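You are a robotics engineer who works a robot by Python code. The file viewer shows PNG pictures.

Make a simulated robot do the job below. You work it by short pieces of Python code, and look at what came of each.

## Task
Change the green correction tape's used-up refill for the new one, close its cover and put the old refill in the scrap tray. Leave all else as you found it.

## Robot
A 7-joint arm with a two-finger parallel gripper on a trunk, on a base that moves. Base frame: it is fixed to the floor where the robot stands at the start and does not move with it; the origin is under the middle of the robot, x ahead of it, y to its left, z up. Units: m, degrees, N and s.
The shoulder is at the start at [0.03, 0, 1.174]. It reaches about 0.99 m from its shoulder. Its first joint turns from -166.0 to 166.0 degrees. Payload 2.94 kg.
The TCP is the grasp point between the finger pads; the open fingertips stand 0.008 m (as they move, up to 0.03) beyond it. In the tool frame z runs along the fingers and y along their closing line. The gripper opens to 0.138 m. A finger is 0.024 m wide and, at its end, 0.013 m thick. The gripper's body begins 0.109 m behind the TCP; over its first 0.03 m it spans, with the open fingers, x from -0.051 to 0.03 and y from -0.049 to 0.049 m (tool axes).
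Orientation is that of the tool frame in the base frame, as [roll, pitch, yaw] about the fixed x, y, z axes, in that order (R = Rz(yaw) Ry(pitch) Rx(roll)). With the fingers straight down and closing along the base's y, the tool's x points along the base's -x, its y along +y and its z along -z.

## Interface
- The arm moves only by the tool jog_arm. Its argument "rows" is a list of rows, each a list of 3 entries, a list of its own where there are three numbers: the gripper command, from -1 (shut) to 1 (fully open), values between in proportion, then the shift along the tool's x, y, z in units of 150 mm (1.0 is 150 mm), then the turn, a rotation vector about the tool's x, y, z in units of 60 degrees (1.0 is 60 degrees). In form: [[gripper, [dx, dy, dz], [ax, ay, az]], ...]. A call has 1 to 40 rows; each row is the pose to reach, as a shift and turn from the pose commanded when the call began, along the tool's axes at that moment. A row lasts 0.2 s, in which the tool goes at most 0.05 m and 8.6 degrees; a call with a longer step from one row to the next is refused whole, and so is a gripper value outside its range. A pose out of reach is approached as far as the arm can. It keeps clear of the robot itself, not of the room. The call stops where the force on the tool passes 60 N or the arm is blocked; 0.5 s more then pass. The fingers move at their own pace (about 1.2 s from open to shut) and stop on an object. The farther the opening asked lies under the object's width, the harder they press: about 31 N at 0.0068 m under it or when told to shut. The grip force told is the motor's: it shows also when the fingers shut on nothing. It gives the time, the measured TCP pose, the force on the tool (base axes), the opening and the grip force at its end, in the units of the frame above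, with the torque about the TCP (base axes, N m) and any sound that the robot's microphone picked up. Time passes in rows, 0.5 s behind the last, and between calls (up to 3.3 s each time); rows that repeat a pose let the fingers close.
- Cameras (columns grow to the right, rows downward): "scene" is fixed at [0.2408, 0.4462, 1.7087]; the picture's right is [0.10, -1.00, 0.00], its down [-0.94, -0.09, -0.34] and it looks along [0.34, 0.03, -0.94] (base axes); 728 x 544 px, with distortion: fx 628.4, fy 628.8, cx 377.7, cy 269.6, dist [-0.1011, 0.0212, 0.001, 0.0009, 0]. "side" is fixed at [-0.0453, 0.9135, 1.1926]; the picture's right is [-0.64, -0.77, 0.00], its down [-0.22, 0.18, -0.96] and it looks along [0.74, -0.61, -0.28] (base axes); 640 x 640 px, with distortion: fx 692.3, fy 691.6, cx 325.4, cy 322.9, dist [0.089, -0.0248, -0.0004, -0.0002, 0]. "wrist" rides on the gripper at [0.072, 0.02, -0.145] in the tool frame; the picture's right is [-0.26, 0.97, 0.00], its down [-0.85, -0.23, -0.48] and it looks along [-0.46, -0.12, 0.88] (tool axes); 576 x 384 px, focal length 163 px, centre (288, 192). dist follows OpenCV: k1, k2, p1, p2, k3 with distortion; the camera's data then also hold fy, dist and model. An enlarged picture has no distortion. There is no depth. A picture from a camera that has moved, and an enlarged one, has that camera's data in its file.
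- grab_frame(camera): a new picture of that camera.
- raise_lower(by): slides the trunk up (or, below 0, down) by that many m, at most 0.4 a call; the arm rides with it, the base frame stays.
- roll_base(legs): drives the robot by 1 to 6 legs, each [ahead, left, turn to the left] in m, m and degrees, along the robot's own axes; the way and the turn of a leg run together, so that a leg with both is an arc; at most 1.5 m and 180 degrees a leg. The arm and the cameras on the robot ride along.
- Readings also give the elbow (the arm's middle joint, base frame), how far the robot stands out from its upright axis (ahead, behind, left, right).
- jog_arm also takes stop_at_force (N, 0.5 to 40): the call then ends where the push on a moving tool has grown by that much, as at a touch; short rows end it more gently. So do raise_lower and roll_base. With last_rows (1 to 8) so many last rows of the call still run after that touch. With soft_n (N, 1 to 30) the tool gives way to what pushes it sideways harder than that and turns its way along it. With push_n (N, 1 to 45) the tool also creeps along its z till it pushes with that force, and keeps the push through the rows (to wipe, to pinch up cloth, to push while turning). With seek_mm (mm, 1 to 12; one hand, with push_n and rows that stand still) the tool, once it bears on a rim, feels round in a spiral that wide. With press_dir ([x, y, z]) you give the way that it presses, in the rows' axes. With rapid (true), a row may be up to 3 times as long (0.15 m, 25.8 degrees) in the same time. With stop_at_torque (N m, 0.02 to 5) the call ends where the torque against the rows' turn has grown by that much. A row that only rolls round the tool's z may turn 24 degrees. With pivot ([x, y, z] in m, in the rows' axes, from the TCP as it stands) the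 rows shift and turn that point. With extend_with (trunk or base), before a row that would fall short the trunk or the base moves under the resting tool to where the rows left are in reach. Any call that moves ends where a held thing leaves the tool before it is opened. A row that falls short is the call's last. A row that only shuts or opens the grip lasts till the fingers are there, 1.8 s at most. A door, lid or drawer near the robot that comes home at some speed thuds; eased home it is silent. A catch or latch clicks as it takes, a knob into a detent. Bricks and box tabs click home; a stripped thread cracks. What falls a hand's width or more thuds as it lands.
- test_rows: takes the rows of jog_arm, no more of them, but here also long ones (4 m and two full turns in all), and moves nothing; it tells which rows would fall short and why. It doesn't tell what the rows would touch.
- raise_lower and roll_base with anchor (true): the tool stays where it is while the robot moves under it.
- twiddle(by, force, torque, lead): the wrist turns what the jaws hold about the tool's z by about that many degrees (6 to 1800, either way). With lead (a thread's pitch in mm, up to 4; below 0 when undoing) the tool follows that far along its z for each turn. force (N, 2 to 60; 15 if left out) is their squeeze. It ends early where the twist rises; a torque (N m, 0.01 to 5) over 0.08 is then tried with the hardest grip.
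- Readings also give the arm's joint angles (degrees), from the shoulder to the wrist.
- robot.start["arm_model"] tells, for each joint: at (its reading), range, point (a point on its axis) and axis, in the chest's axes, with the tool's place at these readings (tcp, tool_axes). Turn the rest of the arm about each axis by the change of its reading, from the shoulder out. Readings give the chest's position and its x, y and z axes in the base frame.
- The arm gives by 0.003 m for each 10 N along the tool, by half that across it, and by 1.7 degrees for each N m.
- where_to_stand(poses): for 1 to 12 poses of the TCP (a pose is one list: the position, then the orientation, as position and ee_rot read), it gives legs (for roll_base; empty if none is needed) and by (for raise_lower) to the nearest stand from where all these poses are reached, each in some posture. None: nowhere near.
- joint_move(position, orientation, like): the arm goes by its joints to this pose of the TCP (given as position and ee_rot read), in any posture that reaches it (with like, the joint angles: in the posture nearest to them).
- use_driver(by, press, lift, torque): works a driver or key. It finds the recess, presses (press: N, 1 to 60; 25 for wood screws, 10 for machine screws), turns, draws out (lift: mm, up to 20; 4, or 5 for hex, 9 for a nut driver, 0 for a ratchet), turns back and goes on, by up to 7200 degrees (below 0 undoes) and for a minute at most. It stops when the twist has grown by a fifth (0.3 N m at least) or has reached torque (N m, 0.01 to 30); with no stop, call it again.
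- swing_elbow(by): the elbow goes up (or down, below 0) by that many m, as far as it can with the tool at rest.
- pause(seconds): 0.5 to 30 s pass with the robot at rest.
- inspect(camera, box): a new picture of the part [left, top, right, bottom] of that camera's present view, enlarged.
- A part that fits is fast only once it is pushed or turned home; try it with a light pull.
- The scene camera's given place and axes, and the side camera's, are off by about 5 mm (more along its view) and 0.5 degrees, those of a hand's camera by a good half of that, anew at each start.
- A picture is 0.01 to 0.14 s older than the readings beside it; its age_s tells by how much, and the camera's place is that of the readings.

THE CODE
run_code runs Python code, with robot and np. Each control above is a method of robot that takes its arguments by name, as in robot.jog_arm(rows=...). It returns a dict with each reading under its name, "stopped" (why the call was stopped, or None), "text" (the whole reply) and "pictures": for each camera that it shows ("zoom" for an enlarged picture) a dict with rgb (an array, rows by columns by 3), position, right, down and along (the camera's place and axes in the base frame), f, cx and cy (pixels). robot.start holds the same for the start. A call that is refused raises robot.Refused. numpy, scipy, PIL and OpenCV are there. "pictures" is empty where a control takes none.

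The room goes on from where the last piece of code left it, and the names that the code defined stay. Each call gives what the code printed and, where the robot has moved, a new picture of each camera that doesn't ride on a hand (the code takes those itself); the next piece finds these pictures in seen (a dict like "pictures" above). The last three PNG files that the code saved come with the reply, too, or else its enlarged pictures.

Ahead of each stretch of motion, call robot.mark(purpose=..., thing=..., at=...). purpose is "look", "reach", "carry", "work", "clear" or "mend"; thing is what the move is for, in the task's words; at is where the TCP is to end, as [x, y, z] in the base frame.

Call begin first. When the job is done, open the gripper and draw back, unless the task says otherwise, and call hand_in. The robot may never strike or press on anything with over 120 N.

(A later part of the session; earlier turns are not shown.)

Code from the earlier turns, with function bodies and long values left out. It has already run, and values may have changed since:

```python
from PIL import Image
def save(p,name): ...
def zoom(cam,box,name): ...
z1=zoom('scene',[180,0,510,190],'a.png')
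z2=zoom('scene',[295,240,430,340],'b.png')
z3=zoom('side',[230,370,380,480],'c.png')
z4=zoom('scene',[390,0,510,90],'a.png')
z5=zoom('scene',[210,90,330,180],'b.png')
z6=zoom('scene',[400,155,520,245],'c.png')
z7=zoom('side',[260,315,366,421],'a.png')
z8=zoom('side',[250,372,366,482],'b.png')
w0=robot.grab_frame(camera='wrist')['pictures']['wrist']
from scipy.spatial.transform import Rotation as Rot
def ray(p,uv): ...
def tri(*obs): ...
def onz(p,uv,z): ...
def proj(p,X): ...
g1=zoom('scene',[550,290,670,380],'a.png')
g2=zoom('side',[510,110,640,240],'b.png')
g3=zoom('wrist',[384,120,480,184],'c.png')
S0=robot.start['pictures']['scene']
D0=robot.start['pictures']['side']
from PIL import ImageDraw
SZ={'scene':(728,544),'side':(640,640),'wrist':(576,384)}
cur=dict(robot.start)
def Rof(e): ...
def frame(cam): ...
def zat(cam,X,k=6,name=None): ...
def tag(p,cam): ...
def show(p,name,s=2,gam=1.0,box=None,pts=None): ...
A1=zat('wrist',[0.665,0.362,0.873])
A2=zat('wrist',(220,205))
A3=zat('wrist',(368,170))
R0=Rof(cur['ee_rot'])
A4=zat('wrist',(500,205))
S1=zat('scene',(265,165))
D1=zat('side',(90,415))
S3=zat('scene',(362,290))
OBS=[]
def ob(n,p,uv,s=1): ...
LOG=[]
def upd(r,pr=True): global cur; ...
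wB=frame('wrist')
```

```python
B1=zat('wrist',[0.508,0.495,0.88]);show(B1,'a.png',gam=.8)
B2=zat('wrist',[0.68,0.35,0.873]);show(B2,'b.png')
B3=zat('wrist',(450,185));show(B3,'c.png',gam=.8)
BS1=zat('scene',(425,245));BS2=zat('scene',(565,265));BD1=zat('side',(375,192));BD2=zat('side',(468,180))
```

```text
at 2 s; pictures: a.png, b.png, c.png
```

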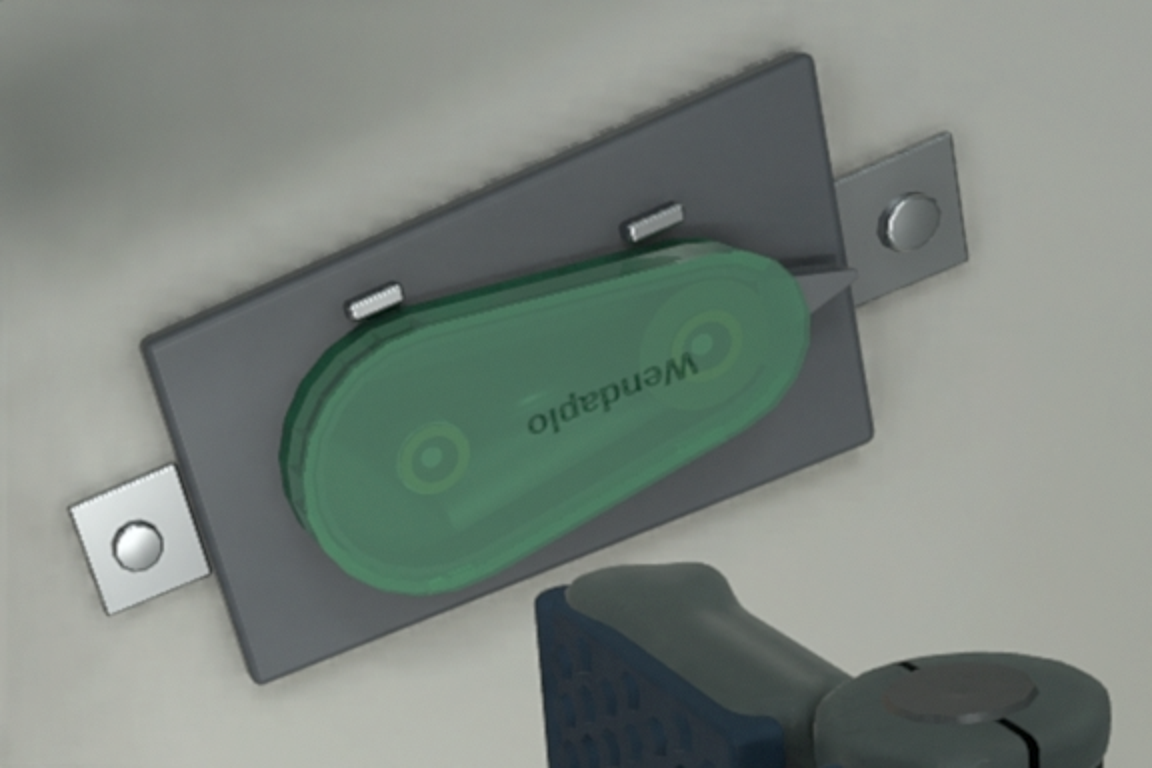

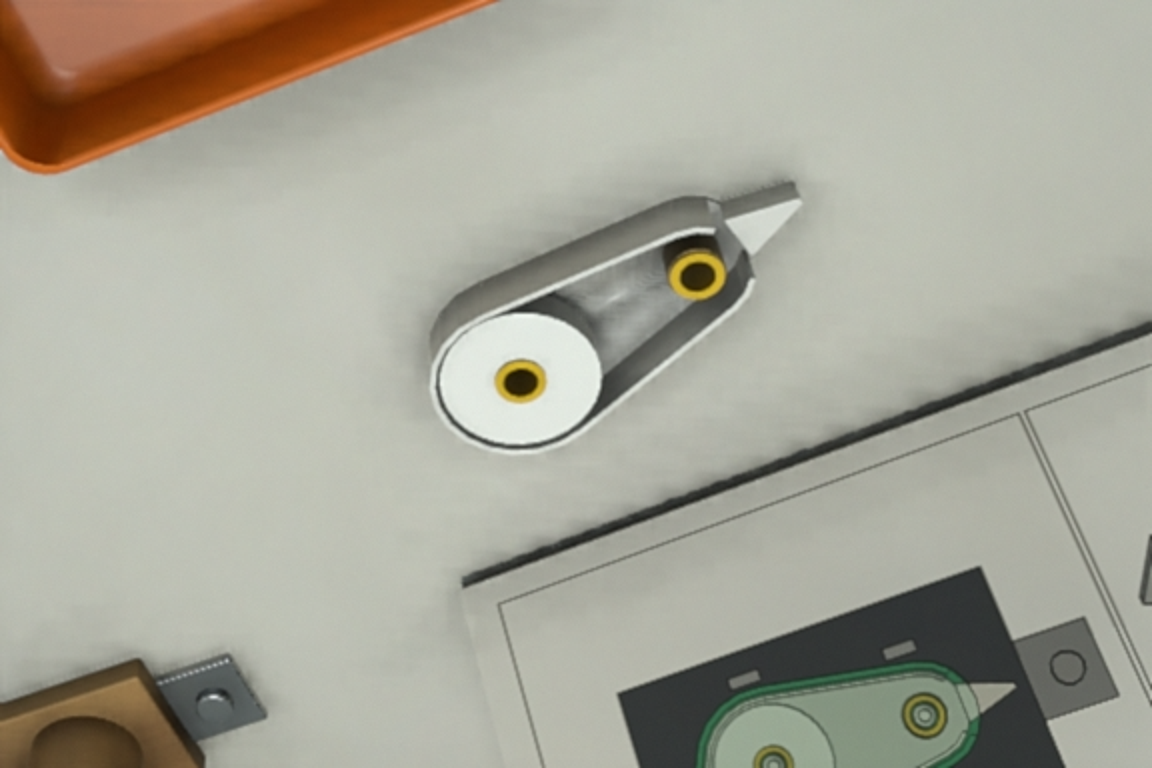

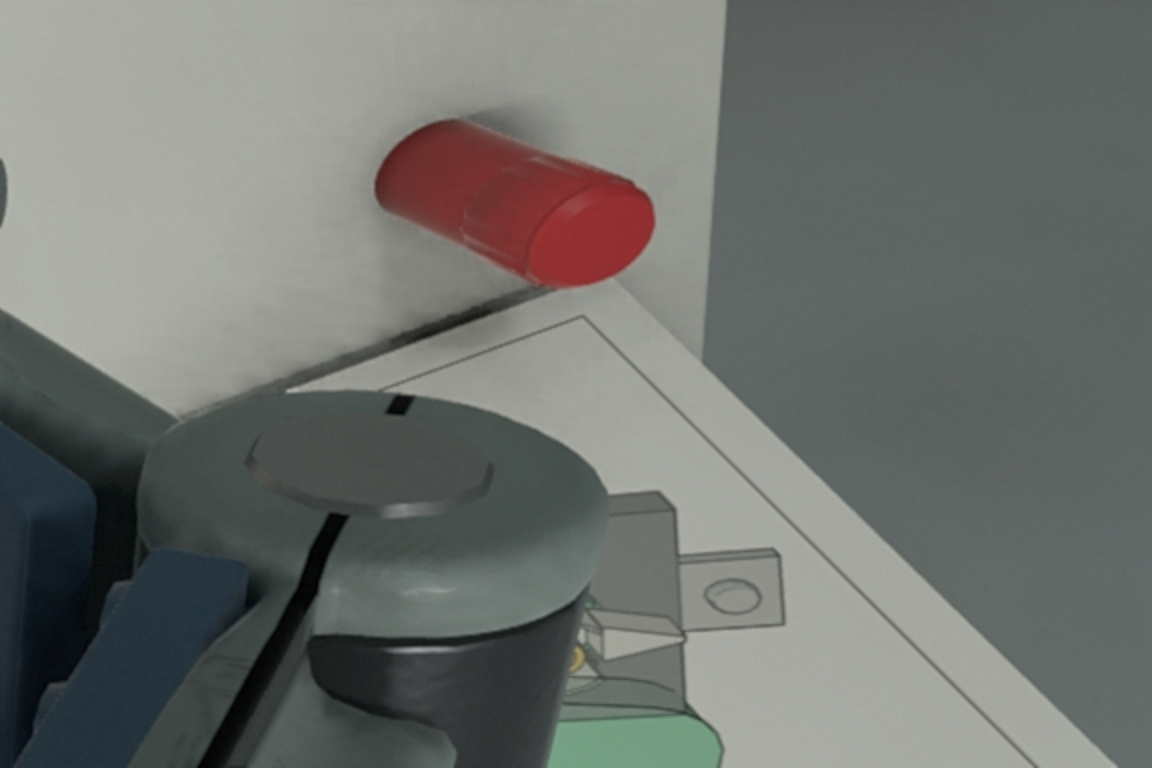

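```python
def tipc(p,ext=0.008):
    return [p['tcp']+p['R']@np.array([sx*0.012,sy*p['gw']/2,ext]) for sy in(1,-1) for sx in (1,-1)]
def side_by(ps,name,s=1,gam=1,ptsf=None):
    ims=[]
    for p in ps:
        show(p,'/tmp/t.png',s=s,gam=gam,pts=None if ptsf is None else [proj(p,X) for X in ptsf(p)]);ims.append(Image.open('/tmp/t.png').copy())
    W=sum(i.width for i in ims);H=max(i.height for i in ims);o=Image.new('RGB',(W,H));x=0
    for i in ims:o.paste(i,(x,0));x+=i.width
    o.save(name)
side_by([BS1,BS2],'a.png',gam=.55,ptsf=tipc)
side_by([BD1,BD2],'b.png',gam=.55,ptsf=tipc)
side_by([A2,A3],'c.png',gam=.55,ptsf=tipc)
```

```text
at 2 s; pictures: b.png, t.png, c.png
```

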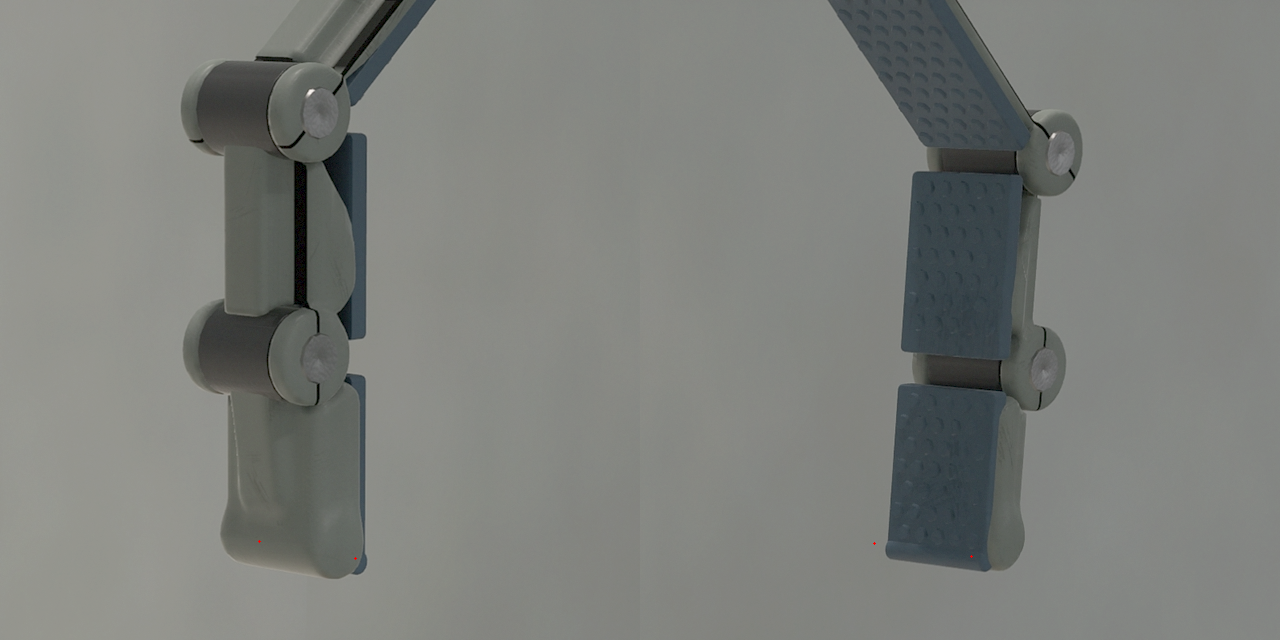

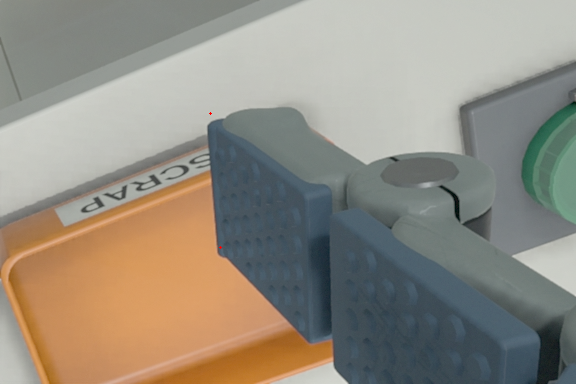

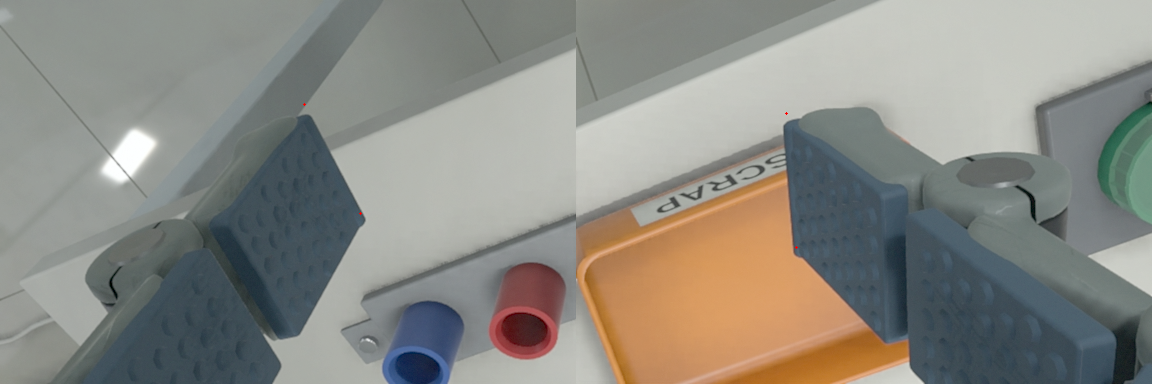

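```python
def mk(p,s=2,gam=1.0,box=None,pts=None,lines=None):
    im=np.asarray(p['rgb']).astype(float)/255
    im=Image.fromarray((np.clip(im,0,1)**gam*255).astype(np.uint8))
    if box is None: box=(0,0,im.width,im.height)
    im=im.crop(box);im=im.resize((int(im.width*s),int(im.height*s)),Image.BICUBIC)
    d=ImageDraw.Draw(im)
    if pts is not None:
        for u,v in pts:
            x=(u-box[0])*s;y=(v-box[1])*s
            d.ellipse([x-1.5,y-1.5,x+0.5,y+0.5],fill=(255,0,0))
    return im
def show(p,name,**k): mk(p,**k).save(name)
def side_by(ps,name,s=1,gam=1,ptsf=None):
    ims=[mk(p,s=s,gam=gam,pts=None if ptsf is None else [proj(p,X) for X in ptsf(p)]) for p in ps]
    W=sum(i.width for i in ims);H=max(i.height for i in ims);o=Image.new('RGB',(W,H));x=0
    for i in ims:o.paste(i,(x,0));x+=i.width
    o.save(name)
side_by([BS1,BS2],'a.png',gam=.55,ptsf=tipc)
B4=zat('wrist',(185,235));show(B4,'b.png',gam=.6)
show(S3,'c.png',s=1.5,gam=.8)
```

```text
at 2 s; pictures: a.png, b.png, c.png
```

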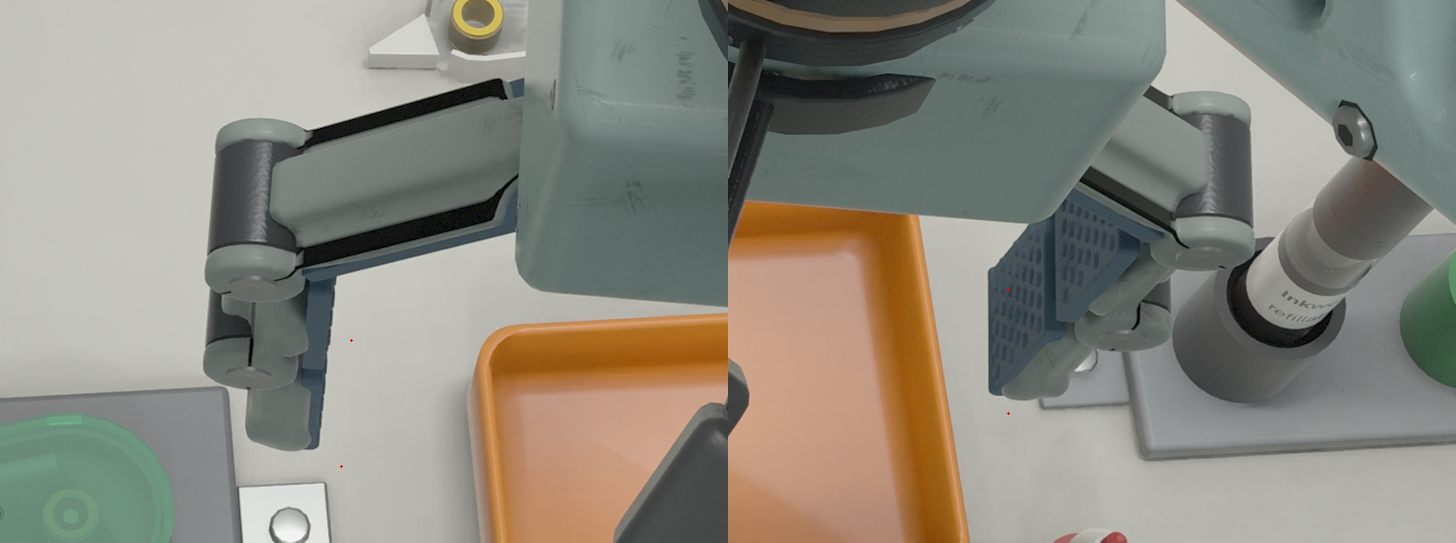

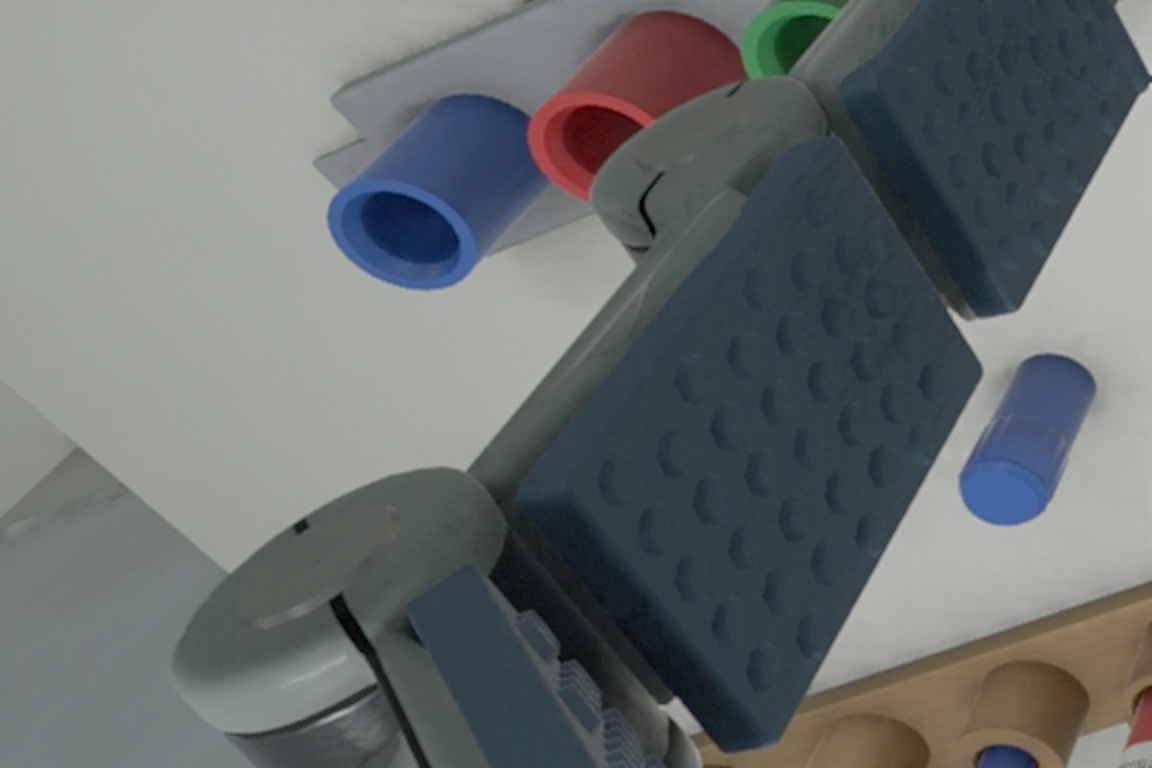

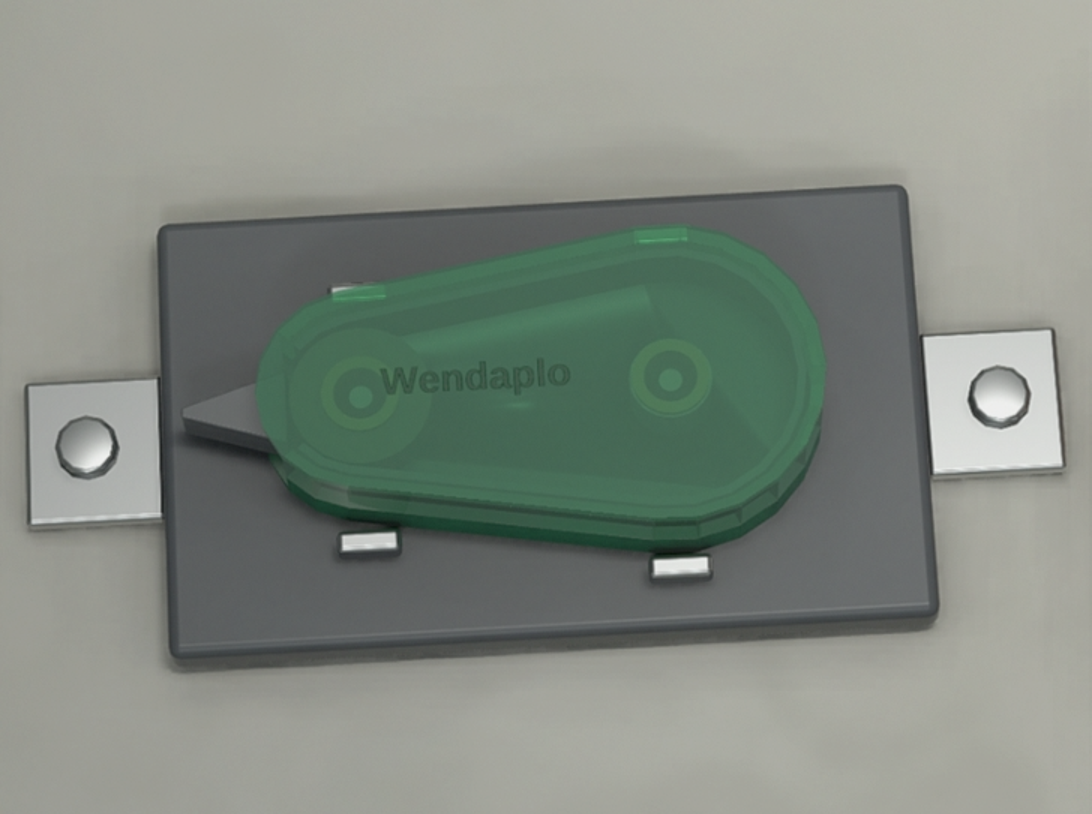

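```python
from scipy.optimize import least_squares
ob('ob',B1,(433.5,458),2);ob('os',B1,(706.5,345),2);ob('tabNL',B1,(949,133),2);ob('tabFL',B1,(968.5,260),2);ob('tabNR',B1,(69,509),2);ob('tabFR',B1,(108,615),2)
ob('pb',B1,(431,457),2);ob('ps',B1,(702,344),2)
ob('ob',S3,(670,375),1.5);ob('os',S3,(361,393.5),1.5);ob('pb',S3,(670.5,379),1.5);ob('ps',S3,(362,397.5),1.5)
ob('tabNL',S3,(30,524),1.5);ob('tabFL',S3,(27,384),1.5);ob('tabNR',S3,(1064,467),1.5);ob('tabFR',S3,(1054,328),1.5)
ob('tabFL',z3,(51,444));ob('tabNR',z8,(603,247));ob('tabNL',z8,(39,508))
ob('nb',B2,(520.5,381.5),2);ob('ns',B2,(697.5,275.5),2);ob('shBR',B2,(499,604),2);ob('shBL',B3,(583,316),2)
HOBS=[]
def hob(n,sy,p,uv,s=1): HOBS.append((n,sy,p,np.array(uv,float)/s))
hob('lo',1,A3,(840,343),2);hob('lo',-1,A2,(273,492),2);hob('up',1,B3,(370,459),2);hob('up',-1,B4,(318,562),2)
hob('up',1,BD1,(321,113));hob('lo',1,BD1,(321,358));hob('up',-1,BD2,(1062-640,153));hob('lo',-1,BD2,(1046-640,369))
hob('up',1,BS1,(251,287));hob('lo',1,BS1,(247,376));hob('up',-1,BS2,(1206-728,257));hob('lo',-1,BS2,(1124-728,341))
hob('up',1,g1,(178,385));hob('lo',1,g1,(110,438));hob('up',1,g2,(208,213));hob('lo',1,g2,(193,409));hob('up',-1,g2,(617,193))
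hob('tipP',-1,BD2,(987-640,571));hob('tipM',-1,BD2,(886-640,557));hob('tipP',-1,A2,(620,229),2);hob('tipM',-1,A2,(733,441),2);hob('tipP',1,A3,(415,248),2);hob('tipM',1,A3,(436,511),2)
hob('tipP',1,BS1,(319,448));hob('tipP',-1,BS2,(989-728,394));hob('tipM',-1,BS2,(988-728,269))
def Cm(p): return np.array([p['right'],p['down'],p['along']]).T
def orth(M):
    u,s,vt=np.linalg.svd(M);return u@vt
Rv=lambda v:Rot.from_rotvec(v).as_matrix()
lg=lambda M:Rot.from_matrix(M).as_rotvec()
MN_t=np.array([0.072,0.0195,-0.145]);MN_R=orth(np.array(robot.start['arm_model']['tool_axes']).T@Cm(w0))
key=lambda p:tuple(np.round(p['tcp'],4))
WP={key(w0):w0,key(wB):wB}
CAL={}
def bundle(verbose=True,s_cam=(0.0005,0.08),s_rd=(0.0006,0.1)):
    names=sorted({o[0] for o in OBS});keys=list(WP);gws=sorted({round(o[2]['gw'],3) for o in HOBS})
    X0=[tri(*[(p,uv) for n,p,uv in OBS if n==m])[0] for m in names]
    nk=len(keys);i_p=18;i_X=i_p+6*nk;i_h=i_X+3*len(names)
    x0=np.r_[np.zeros(i_X),np.ravel(X0),[0.015,0.011,-0.034,-0.074,0.012],np.ravel([[g/2,0.008 if g>0.13 else 0.028] for g in gws])]
    def unpack(x):
        T={k:(WP[k]['tcp']+x[i_p+6*i:i_p+6*i+3],Rv(x[i_p+6*i+3:i_p+6*i+6])@WP[k]['R']) for i,k in enumerate(keys)}
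        return dict(scene=(x[0:3],Rv(x[3:6])),side=(x[6:9],Rv(x[9:12])),mt=MN_t+x[12:15],mR=Rv(x[15:18])@MN_R,T=T,
            X={n:x[i_X+3*i:i_X+3*i+3] for i,n in enumerate(names)},h=x[i_h:i_h+5],g={g:x[i_h+5+2*i:i_h+7+2*i] for i,g in enumerate(gws)})
    C0={'scene':orth(Cm(S0)),'side':orth(Cm(D0))}
    def pr(c,p,X):
        if p['cam']=='wrist':
            t,R=c['T'][key(p)];o=t+R@c['mt'];M=R@c['mR']
        else: o=p['position']+c[p['cam']][0];M=c[p['cam']][1]@C0[p['cam']]
        q=M.T@(X-o);return np.array([p['cx'],p['cy']])+p['f']*q[:2]/q[2]
    def res(x,det=False):
        c=unpack(x);r=[];d=np.radians
        for n,p,uv in OBS:
            e=pr(c,p,c['X'][n])-uv;r+=list(e/(0.6 if p['cam']=='wrist' else 1.0))
            if det and np.abs(e).max()>1.3:print(n,p['cam'],e)
        xp,dy,zl,zu,hw=c['h']
        for n,sy,p,uv in HOBS:
            y,e_=c['g'][round(p['gw'],3)]
            L={'lo':[xp,sy*(y+dy),e_+zl],'up':[xp,sy*(y+dy),e_+zu],'tipP':[hw,sy*y,e_],'tipM':[-hw,sy*y,e_]}[n]
            t,R=c['T'][key(p)];e=pr(c,p,t+R@np.array(L))-uv;r+=list(e/(2.5 if n[0]=='t' else 1.5))
            if det and np.abs(e).max()>2:print(n,sy,p['cam'],e)
        r+=list(x[0:3]/.005)+list(x[3:6]/d(.5))+list(x[6:9]/.005)+list(x[9:12]/d(.5))+list(x[12:15]/.003)+list(x[15:18]/d(.3))
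        for i,k in enumerate(keys):
            t,R=c['T'][k];w=WP[k]
            a=t+R@MN_t-w['position'];b=lg(R@MN_R@orth(Cm(w)).T)
            r+=list(x[i_p+6*i:i_p+6*i+3]/s_rd[0])+list(x[i_p+6*i+3:i_p+6*i+6]/d(s_rd[1]))+list(a/s_cam[0])+list(b/d(s_cam[1]))
            if det:print('pose',t,'vs read',x[i_p+6*i:i_p+6*i+3]*1e3,np.degrees(x[i_p+6*i+3:i_p+6*i+6]).round(2),'vs cam',(a*1e3).round(2),np.degrees(b).round(2))
        for g in gws:
            r.append((c['g'][g][0]-g/2)/0.0007)
            if g>0.13:r.append((c['g'][g][1]-0.008)/0.0007)
        X=c['X']
        for a,b in [('nb','ns'),('ob','os'),('pb','ps'),('tabNL','tabFL'),('tabNL','tabNR'),('tabNL','tabFR'),('shBL','shBR')]: r.append((X[a][2]-X[b][2])/0.0002)
        return np.array(r)
    s=least_squares(res,x0,x_scale=0.001,loss='soft_l1',f_scale=2);res(s.x,verbose);c=unpack(s.x);CAL.update(c)
    cov=np.linalg.inv(s.jac.T@s.jac);sd=np.sqrt(np.diag(cov))
    if verbose:
        print('cost',s.cost,'scene',s.x[0:3]*1e3,np.degrees(s.x[3:6]),'side',s.x[6:9]*1e3,np.degrees(s.x[9:12]),'\nwrist',s.x[12:15]*1e3,np.degrees(s.x[15:18]),'sd',sd[12:15]*1e3,np.degrees(sd[15:18]))
        for i,n in enumerate(names):print(n,c['X'][n],(sd[i_X+3*i:i_X+3*i+3]*1e3).round(2))
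        print(c['h'],c['g'])
bundle()
def cal(p,T=None):
    q=dict(p)
    if p['cam']=='wrist':
        t,R=T if T is not None else CAL['T'].get(key(p),(p['tcp'],p['R']));q['position']=t+R@CAL['mt'];M=R@CAL['mR']
    else: q['position']=p['position']+CAL[p['cam']][0];M=CAL[p['cam']][1]@orth(Cm(p))
    q['right'],q['down'],q['along']=M.T
    return q
```

```text
os side [2.8282 1.9911]
tabNR side [-0.5057 -2.9585]
lo 1 wrist [ 5.2558 -1.7801]
lo -1 wrist [-4.0306 -0.5421]
up 1 wrist [-2.5935  2.5279]
up 1 side [ 2.0729 -1.7637]
lo 1 side [-2.7681  0.8472]
up 1 scene [ 4.878  -0.4403]
up -1 scene [-5.5474  0.7402]
lo -1 scene [ 2.9652 -0.0844]
up 1 scene [ 2.8081 -0.1575]
lo 1 scene [-5.0466 -0.4985]
tipP -1 side [-4.4823 -1.5644]
tipP 1 scene [-3.1549  0.4546]
pose [0.389  0.1905 1.0891] vs read [-0.3755 -0.3755  0.3006] [0.06 0.01 0.05] vs cam [-0.56  0.37  0.8 ] [-0.07 -0.01  0.03]
pose [0.4764 0.3515 1.0889] vs read [ 1.0562 -0.8538 -0.719 ] [-0.05 -0.02  0.02] vs cam [ 0.18  0.49 -0.34] [-0.01 -0.02 -0.  ]
cost 65.05160843420003 scene [ 1.1039 -4.4393 -7.7621] [-0.0817  0.035  -0.2236] side [ 0.0854 -0.9612 -1.9554] [-0.2255 -0.1599  0.2181] 
wrist [ 1.8845 -0.0193 -0.1778] [ 0.0543 -0.0923  0.2184] sd [0.4725 0.2892 0.8632] [0.0679 0.1327 0.0673]
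nb [0.673  0.3379 0.8741] [1.05 0.63 1.28]
ns [0.6549 0.382  0.8741] [1.   0.66 1.28]
ob [0.5135 0.4687 0.884 ] [0.73 0.74 1.13]
os [0.5064 0.5159 0.8841] [0.75 0.85 1.13]
pb [0.5136 0.4686 0.8824] [0.79 0.76 1.41]
ps [0.5062 0.5157 0.8825] [0.79 0.89 1.41]
shBL [0.6609 0.7086 0.8722] [1.13 1.41 1.38]
shBR [0.7389 0.3176 0.8721] [1.26 0.69 1.38]
shP [0.6847 0.6158 0.8809] [1.13 1.17 1.37]
tabFL [0.5095 0.5701 0.8631] [0.82 1.   1.18]
tabFR [0.5341 0.41   0.863 ] [0.81 0.65 1.19]
tabNL [0.4869 0.5666 0.863 ] [0.78 0.98 1.17]
tabNR [0.5115 0.4066 0.8627] [0.76 0.63 1.19]
[ 0.0136  0.0139 -0.0367 -0.0766  0.012 ] {0.138: array([0.0689, 0.0078])}
at 2 s; pictures: none, as the robot has not moved
```

```python
SAMEZ=[('nb','ns'),('ob','os'),('pb','ps'),('tabNL','tabFL'),('tabNL','tabNR'),('tabNL','tabFR'),('shBL','shBR')]
def bundle(verbose=True,s_cam=(0.0005,0.08),s_rd=(0.0006,0.1)):
    names=sorted({o[0] for o in OBS});keys=list(WP);gws=sorted({round(o[2]['gw'],3) for o in HOBS})
    X0=[tri(*[(p,uv) for n,p,uv in OBS if n==m])[0] for m in names]
    nk=len(keys);i_p=18;i_X=i_p+6*nk;i_h=i_X+3*len(names)
    x0=np.r_[np.zeros(i_X),np.ravel(X0),[0.015,0.013,0.014,-0.034,-0.074,0.012],np.ravel([[g/2,0.008 if g>0.13 else 0.028] for g in gws])]
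    def unpack(x):
        T={k:(WP[k]['tcp']+x[i_p+6*i:i_p+6*i+3],Rv(x[i_p+6*i+3:i_p+6*i+6])@WP[k]['R']) for i,k in enumerate(keys)}
        return dict(scene=(x[0:3],Rv(x[3:6])),side=(x[6:9],Rv(x[9:12])),mt=MN_t+x[12:15],mR=Rv(x[15:18])@MN_R,T=T,
            X={n:x[i_X+3*i:i_X+3*i+3] for i,n in enumerate(names)},h=x[i_h:i_h+6],g={g:x[i_h+6+2*i:i_h+8+2*i] for i,g in enumerate(gws)})
    C0={'scene':orth(Cm(S0)),'side':orth(Cm(D0))};CW={k:orth(Cm(WP[k])) for k in keys}
    for o in OBS:o[1]['key']=key(o[1])
    for o in HOBS:o[2]['key']=key(o[2])
    def pr(c,p,X):
        if p['cam']=='wrist':
            t,R=c['T'][p['key']];o=t+R@c['mt'];M=R@c['mR']
        else: o=p['position']+c[p['cam']][0];M=c[p['cam']][1]@C0[p['cam']]
        q=M.T@(X-o);return np.array([p['cx'],p['cy']])+p['f']*q[:2]/q[2]
    def res(x,det=False):
        c=unpack(x);r=[];d=np.radians
        for n,p,uv in OBS:
            e=pr(c,p,c['X'][n])-uv;r+=list(e/(0.6 if p['cam']=='wrist' else 1.0))
            if det and np.abs(e).max()>1.3:print(n,p['cam'],e)
        xp,dy,dyu,zl,zu,hw=c['h']
        for n,sy,p,uv in HOBS:
            y,e_=c['g'][round(p['gw'],3)]
            L={'lo':[xp,sy*(y+dy),e_+zl],'up':[xp,sy*(y+dyu),e_+zu],'tipP':[hw,sy*y,e_],'tipM':[-hw,sy*y,e_]}[n]
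            t,R=c['T'][p['key']];e=pr(c,p,t+R@np.array(L))-uv;r+=list(e/(2.5 if n[0]=='t' else 1.5))
            if det and np.abs(e).max()>2:print(n,sy,p['cam'],e)
        r+=list(x[0:3]/.005)+list(x[3:6]/d(.5))+list(x[6:9]/.005)+list(x[9:12]/d(.5))+list(x[12:15]/.003)+list(x[15:18]/d(.3))
        for i,k in enumerate(keys):
            t,R=c['T'][k];w=WP[k]
            a=t+R@MN_t-w['position'];b=lg(R@MN_R@CW[k].T)
            r+=list(x[i_p+6*i:i_p+6*i+3]/s_rd[0])+list(x[i_p+6*i+3:i_p+6*i+6]/d(s_rd[1]))+list(a/s_cam[0])+list(b/d(s_cam[1]))
            if det:print('pose',t,'vs read',(x[i_p+6*i:i_p+6*i+3]*1e3).round(2),np.degrees(x[i_p+6*i+3:i_p+6*i+6]).round(2),'vs cam',(a*1e3).round(2),np.degrees(b).round(2))
        for g in gws:
            r.append((c['g'][g][0]-g/2)/0.0007)
            if g>0.13:r.append((c['g'][g][1]-0.008)/0.0007)
        X=c['X']
        for a,b in SAMEZ: r.append((X[a][2]-X[b][2])/0.0002)
        return np.array(r)
    s=least_squares(res,x0,x_scale=0.001,loss='soft_l1',f_scale=2,max_nfev=40);res(s.x,verbose);c=unpack(s.x);CAL.update(c)
    cov=np.linalg.inv(s.jac.T@s.jac);sd=np.sqrt(np.diag(cov))
    if verbose:
        print('cost',s.cost,'scene',s.x[0:3]*1e3,np.degrees(s.x[3:6]),'side',s.x[6:9]*1e3,np.degrees(s.x[9:12]),'\nwrist',s.x[12:15]*1e3,np.degrees(s.x[15:18]),'sd',sd[12:15]*1e3,np.degrees(sd[15:18]))
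        for i,n in enumerate(names):print(n,c['X'][n],(sd[i_X+3*i:i_X+3*i+3]*1e3).round(2))
        print(c['h'],c['g'])
bundle()
def caseframe():
    X=CAL['X'];a=(X['tabFL']+X['tabNL']-X['tabFR']-X['tabNR']);yaw=np.degrees(np.arctan2(a[1],a[0]))
    return X['pb'].copy(),yaw
PB,YAW=caseframe();X=CAL['X'];print(PB,YAW,[ (np.degrees(np.arctan2(*(X[a]-X[b])[1::-1])),np.linalg.norm(X[a]-X[b])) for a,b in [('os','ob'),('ps','pb'),('ns','nb')]])
def outline(c,yaw,z,R1,R2,L=0.0477,n=9):
    al=np.arcsin((R1-R2)/L);P=[]
    for t in np.linspace(np.pi/2-al,3*np.pi/2+al,2*n):P.append([R1*np.cos(t),R1*np.sin(t)])
    a=np.array(P[-1]);b=np.array([L+R2*np.sin(al),-R2*np.cos(al)])
    for s in np.linspace(0,1,n)[1:-1]:P.append(a+(b-a)*s);P.append((a+(b-a)*s)*[1,-1])
    for t in np.linspace(-np.pi/2+al,np.pi/2-al,n+2):P.append([L+R2*np.cos(t),R2*np.sin(t)])
    Rz=Rof([0,0,yaw]);return [np.array([c[0],c[1],z])+Rz@np.array([x,y,0]) for x,y in P]
ol=lambda z:outline(PB,YAW,z,0.0243,0.0167)
show(S3,'a.png',s=1.5,gam=.7,pts=[proj(cal(S3),X) for z in(0.8865,0.868) for X in ol(z)])
show(z8,'b.png',s=2,gam=.6,box=(60,130,560,450),pts=[proj(cal(z8),X) for z in(0.8865,0.8755,0.868) for X in ol(z)])
show(z7,'c.png',s=3,gam=.8,box=(160,200,480,430),pts=[proj(cal(z7),X) for z in(0.8738,0.860) for X in outline(X['nb'],112.3,z,0.0205,0.013)])
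```

```text
os side [2.95   1.9748]
tabNR side [-0.4176 -2.8562]
tipP -1 side [-4.3003 -1.7473]
tipP 1 scene [-3.5202  0.9094]
pose [0.389  0.1906 1.089 ] vs read [-0.39 -0.34  0.25] [0.09 0.03 0.06] vs cam [-0.54  0.31  0.78] [-0.04  0.01  0.04]
pose [0.4764 0.3516 1.0889] vs read [ 1.05 -0.83 -0.67] [-0.04 -0.03  0.01] vs cam [ 0.17  0.5  -0.29] [-0.01 -0.02 -0.01]
cost 38.17275453639482 scene [ 0.3492 -3.8144 -8.4647] [-0.1192 -0.0589 -0.2816] side [ 1.118  -0.8649 -2.918 ] [-0.234  -0.2504  0.149 ] 
wrist [ 2.2415  0.3037 -0.1986] [ 0.1128 -0.1971  0.2862] sd [0.4666 0.2673 0.8573] [0.0651 0.1293 0.0635]
nb [0.6733 0.3375 0.8746] [1.04 0.61 1.27]
ns [0.6552 0.3817 0.8747] [0.99 0.65 1.26]
ob [0.5139 0.4685 0.8843] [0.73 0.73 1.12]
os [0.5069 0.5157 0.8844] [0.74 0.85 1.12]
pb [0.5139 0.4684 0.8829] [0.79 0.76 1.39]
ps [0.5066 0.5154 0.8829] [0.79 0.88 1.39]
shBL [0.6615 0.708  0.8727] [1.12 1.39 1.36]
shBR [0.7392 0.3171 0.8727] [1.24 0.68 1.36]
shP [0.6851 0.6153 0.8815] [1.12 1.15 1.35]
tabFL [0.51   0.5699 0.8634] [0.81 0.99 1.17]
tabFR [0.5345 0.4098 0.8633] [0.8  0.64 1.17]
tabNL [0.4874 0.5663 0.8633] [0.77 0.97 1.16]
tabNR [0.5119 0.4064 0.863 ] [0.75 0.63 1.18]
[ 0.0136  0.0134  0.0145 -0.0367 -0.0764  0.012 ] {0.138: array([0.069 , 0.0078])}
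[0.5139 0.4684 0.8829] 98.70101155064208 [(np.float64(98.45517343447857), np.float64(0.04768916874319968)), (np.float64(98.8809881485889), np.float64(0.047593769473753725)), (np.float64(112.23714916447818), np.float64(0.04768013416865644))]
Traceback (most recent call last):
  File "code13", line 64, in <module>
    show(z7,'c.png',s=3,gam=.8,box=(160,200,480,430),pts=[proj(cal(z7),X) for z in(0.8738,0.860) for X in outline(X['nb'],112.3,z,0.0205,0.013)])
                                                                                                                  ^
UnboundLocalError: cannot access local variable 'X' where it is not associated with a value
at 2 s; pictures: a.png, b.png
```

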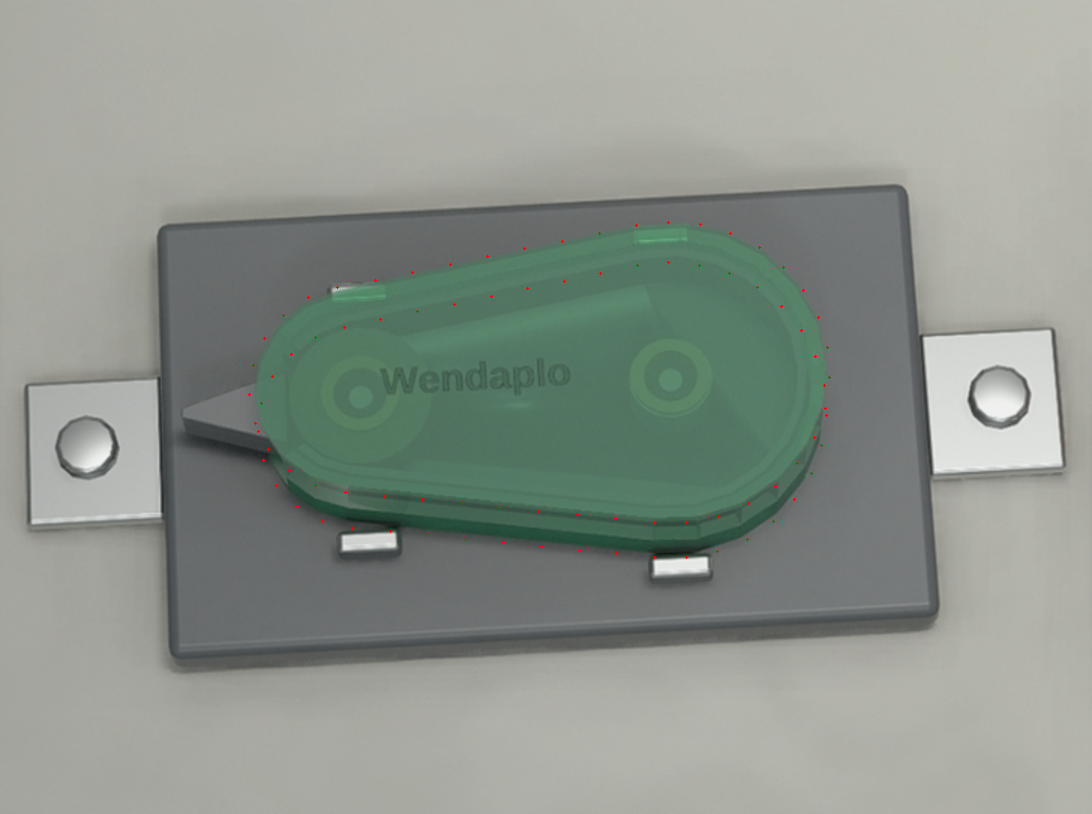

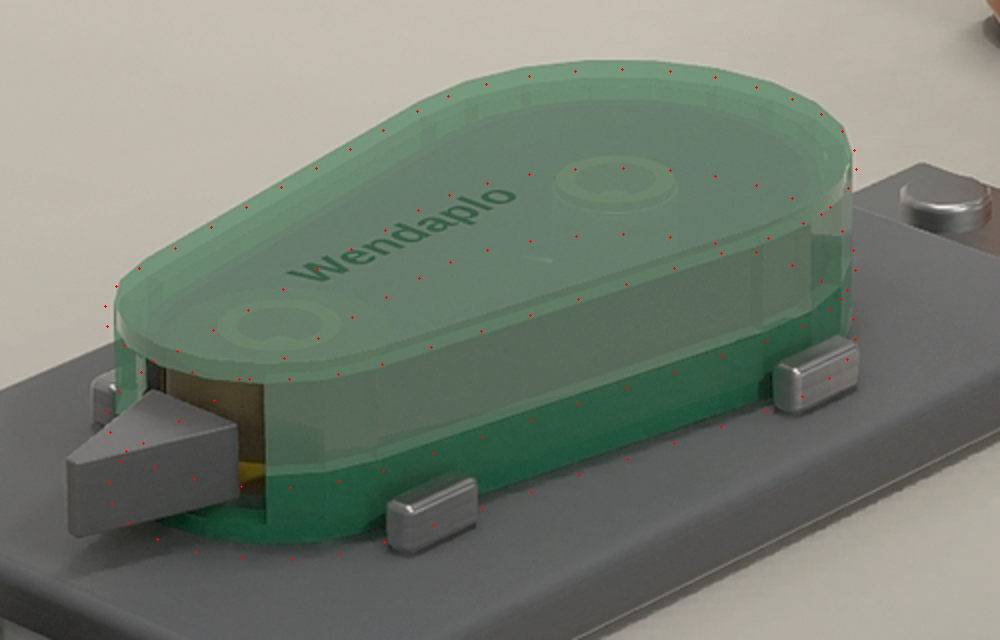

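```python
G=lambda w:float(np.clip(2*w/0.138-1,-1,1))
Rdown=lambda yaw:Rof([180,0,yaw])
def rows_from(T0,poses):
    t0,R0=T0
    return [[float(g),[float(v) for v in R0.T@(np.array(t)-t0)/0.15],[float(v) for v in np.degrees(lg(R0.T@R))/60]] for g,t,R in poses]
def path(T0,way,R1,g0,g1=None,vmax=0.04,wmax=8.0,blend=0.03,rot=(0,1),gsp=(0,0.7),nmin=2):
    t0,R0=T0;W=[np.array(t0)]+[np.array(w,float) for w in way];P=[W[0]]
    for i in range(1,len(W)-1):
        a,b,c=W[i-1],W[i],W[i+1];la=np.linalg.norm(a-b);lc=np.linalg.norm(c-b)
        p=b+(a-b)/la*min(blend,la*.5);q=b+(c-b)/lc*min(blend,lc*.5)
        P+=[(1-s)**2*p+2*s*(1-s)*b+s*s*q for s in np.linspace(0,1,12)]
    P=np.array(P+[W[-1]]);S=np.r_[0,np.cumsum(np.linalg.norm(np.diff(P,axis=0),axis=1)+1e-9)];S/=S[-1]
    dv=lg(R1@R0.T);g1=g0 if g1 is None else g1
    def ease(u,a=0.25):
        v=1/(1-a);return np.where(u<a,v*u*u/(2*a),np.where(u>1-a,1-v*(1-u)**2/(2*a),v*(u-a/2)))
    for n in range(nmin,41):
        s=ease(np.linspace(0,1,n+1));Q=np.array([np.interp(s,S,P[:,k]) for k in range(3)]).T
        f=np.clip((s-rot[0])/(rot[1]-rot[0]),0,1)
        if np.linalg.norm(np.diff(Q,axis=0),axis=1).max()<=vmax and np.diff(f).max()*np.degrees(np.linalg.norm(dv))<=wmax:break
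    gg=g0+(g1-g0)*np.clip((s-gsp[0])/(gsp[1]-gsp[0]),0,1)
    return [(gg[i],Q[i],Rv(dv*f[i])@R0) for i in range(1,n+1)]
def camT(w):
    R=orth(Cm(w))@MN_R.T;return w['position']-R@MN_t,R
eul=lambda R:Rot.from_matrix(R).as_euler('xyz',degrees=True)
def brief(r):
    print('\n'.join(l for l in r['text'].split('\n') if not l.startswith(('elbow','trunk','robot x','stands','chest axes'))))
def go(T0,poses,**k):
    global CMD,wN
    r=robot.jog_arm(rows=rows_from(T0,poses),**k);upd(r,False);brief(r)
    CMD=(np.array(poses[-1][1]),poses[-1][2]);wN=frame('wrist');t,R=camT(wN)
    print('rows',len(poses),'aim',CMD[0],eul(CMD[1]).round(2),'by cam',t,eul(R).round(2));return r
ax=lambda yaw:np.array([np.cos(np.radians(yaw)),np.sin(np.radians(yaw)),0])
CMD=CAL['T'][key(wB)]
hov=PB+0.007*ax(YAW);hov[2]=0.935
ps=path(CMD,[hov+[0,0,0.05],hov],Rdown(YAW),1,G(0.064),rot=(0,0.92))
print(robot.test_rows(rows=rows_from(CMD,ps))['text'])
robot.mark(purpose='reach',thing="green correction tape's cover",at=hov.tolist())
go(CMD,ps);wC=wN
C1=zat('wrist',[0.5105,0.49,0.88],k=3);show(C1,'a.png',gam=.8)
CD1=zat('side',hov+[0,0,-0.01]);show(CD1,'b.png',s=1.5,gam=.6)
CS1=zat('scene',hov+[0,0.005,-0.02]);show(CS1,'c.png',s=1.5,gam=.6)
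```

```text
every row is in reach
clock: 5.5
position: [0.5138, 0.4779, 0.9363]
ee_rot: [179.8, 0.0, 98.6]
ft_force: [0.4, 0.0, 0.2]
wrist_torque: [-0.02, 0.01, 0.01]
grip_width: 0.0644
grasp_force: 0.1
joint angles: [-44.8, 37.0, -8.1, 100.6, 6.9, 42.7, 114.8]
joints allow a turn about the tool's z of: [100.0, -340.0]
chest position: [0.0884, 0.1599, 1.1743]
rows 15 aim [0.5129 0.4753 0.935 ] [180.    0.   98.7] by cam [0.5134 0.4775 0.9355] [179.77  -0.01  98.69]
at 6 s; pictures: scene, side, a.png, b.png, c.png
```

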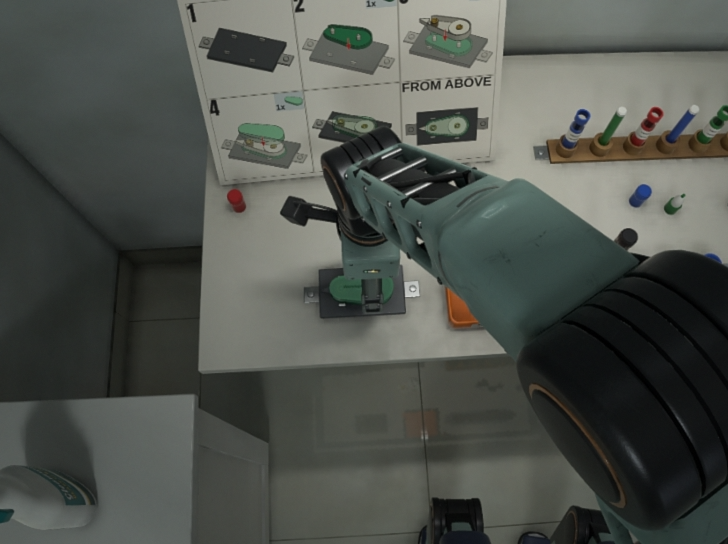

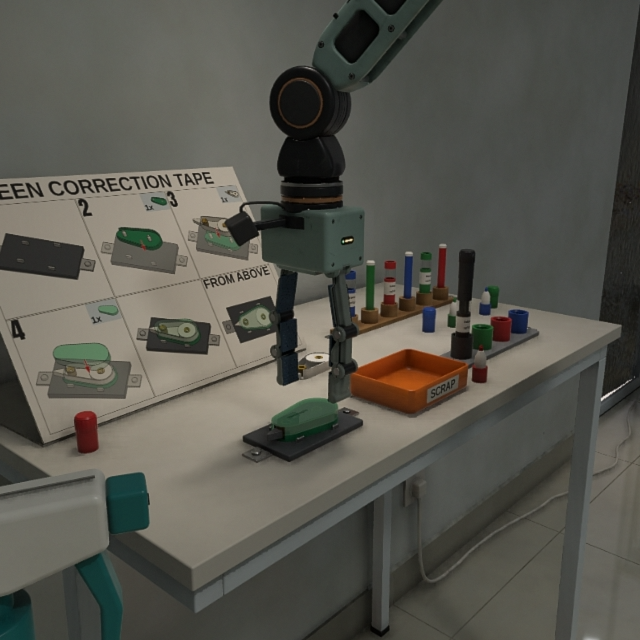

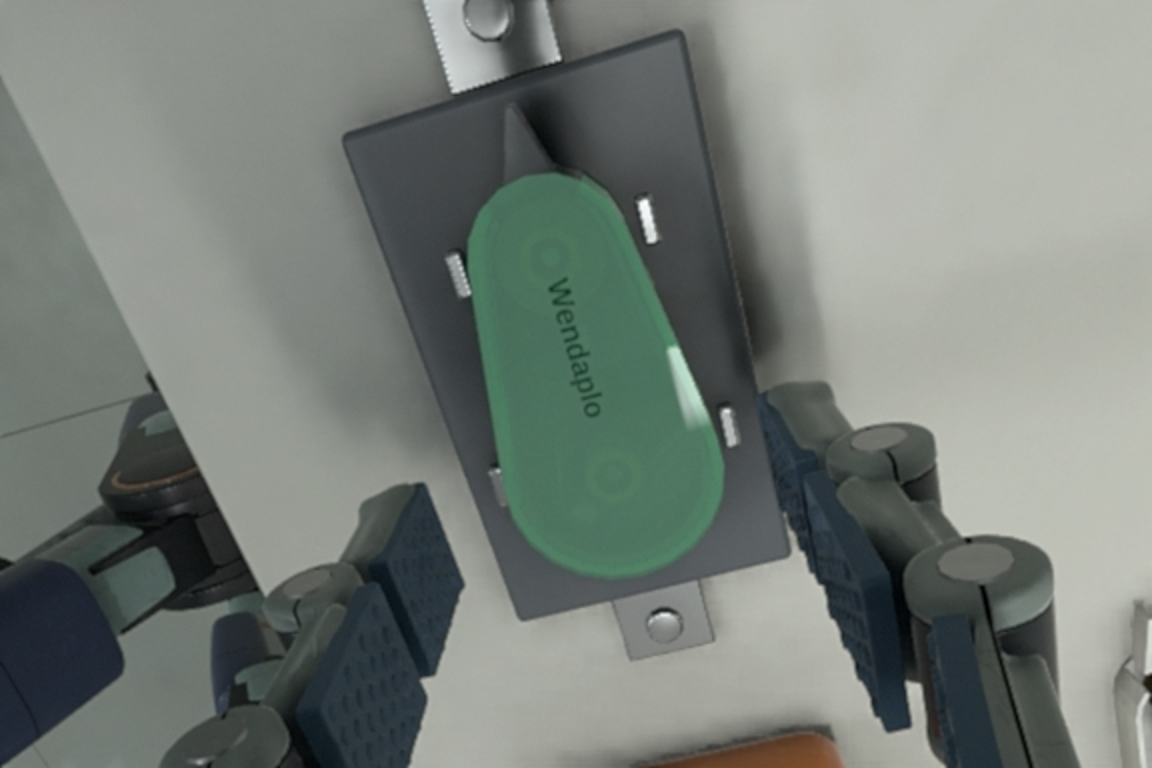

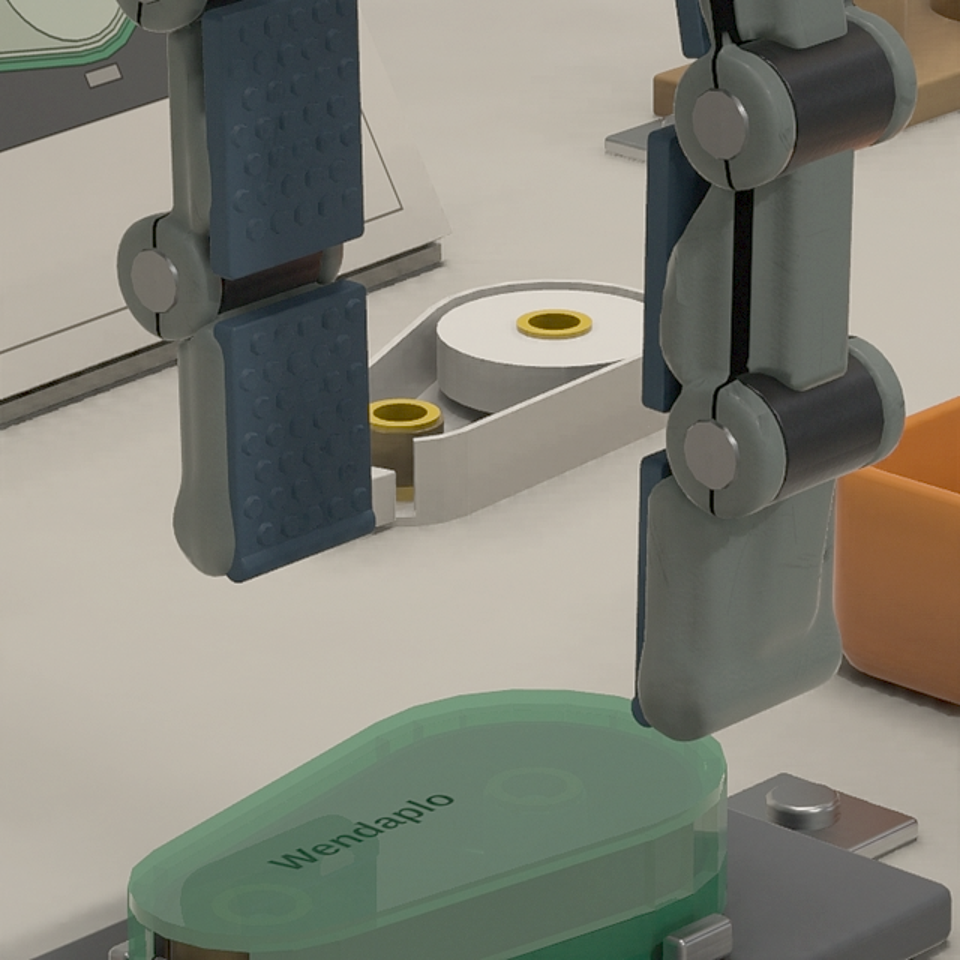

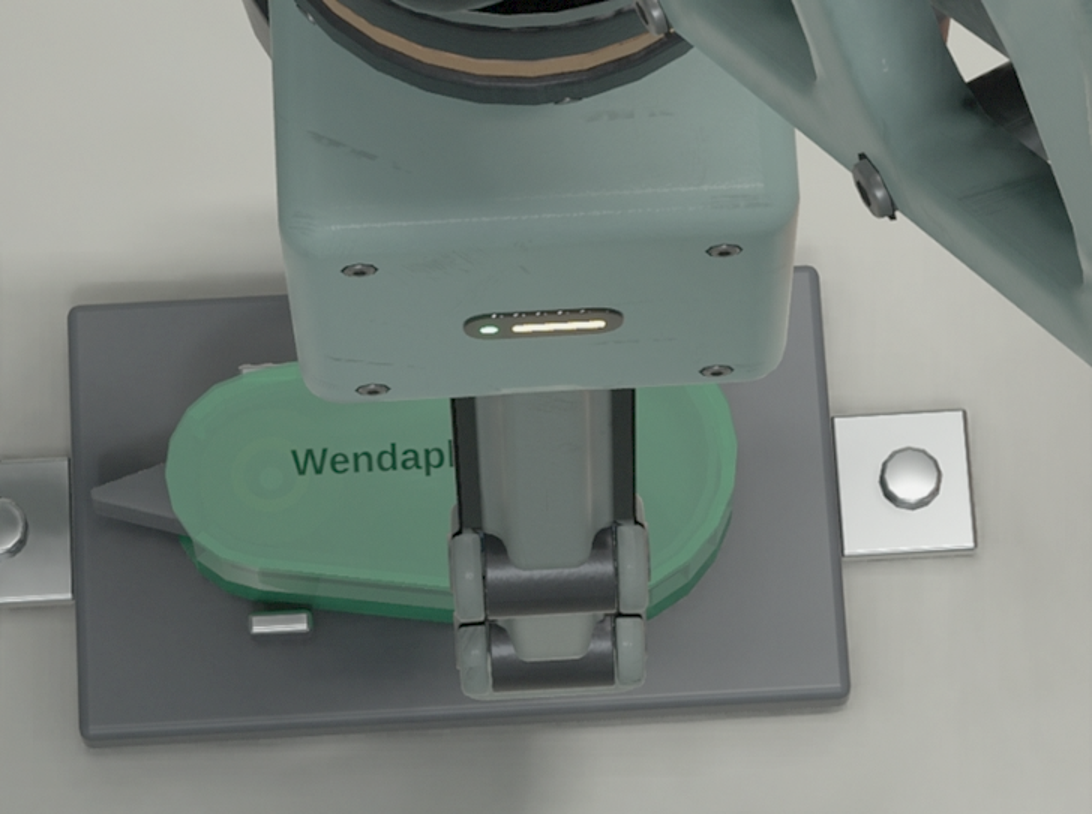

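```python
X=CAL['X']
C2=zat('wrist',(X['tabFL']+X['tabNL'])/2*0.55+X['os']*0.45);show(C2,'a.png',gam=.8)
C3=zat('wrist',X['ob']+[0.025,-0.003,0],k=5);show(C3,'b.png',gam=.7)
C4=zat('wrist',X['ob']+[-0.04,-0.022,0],k=5);show(C4,'c.png',gam=.7)
```

```text
at 6 s; pictures: a.png, b.png, c.png
```

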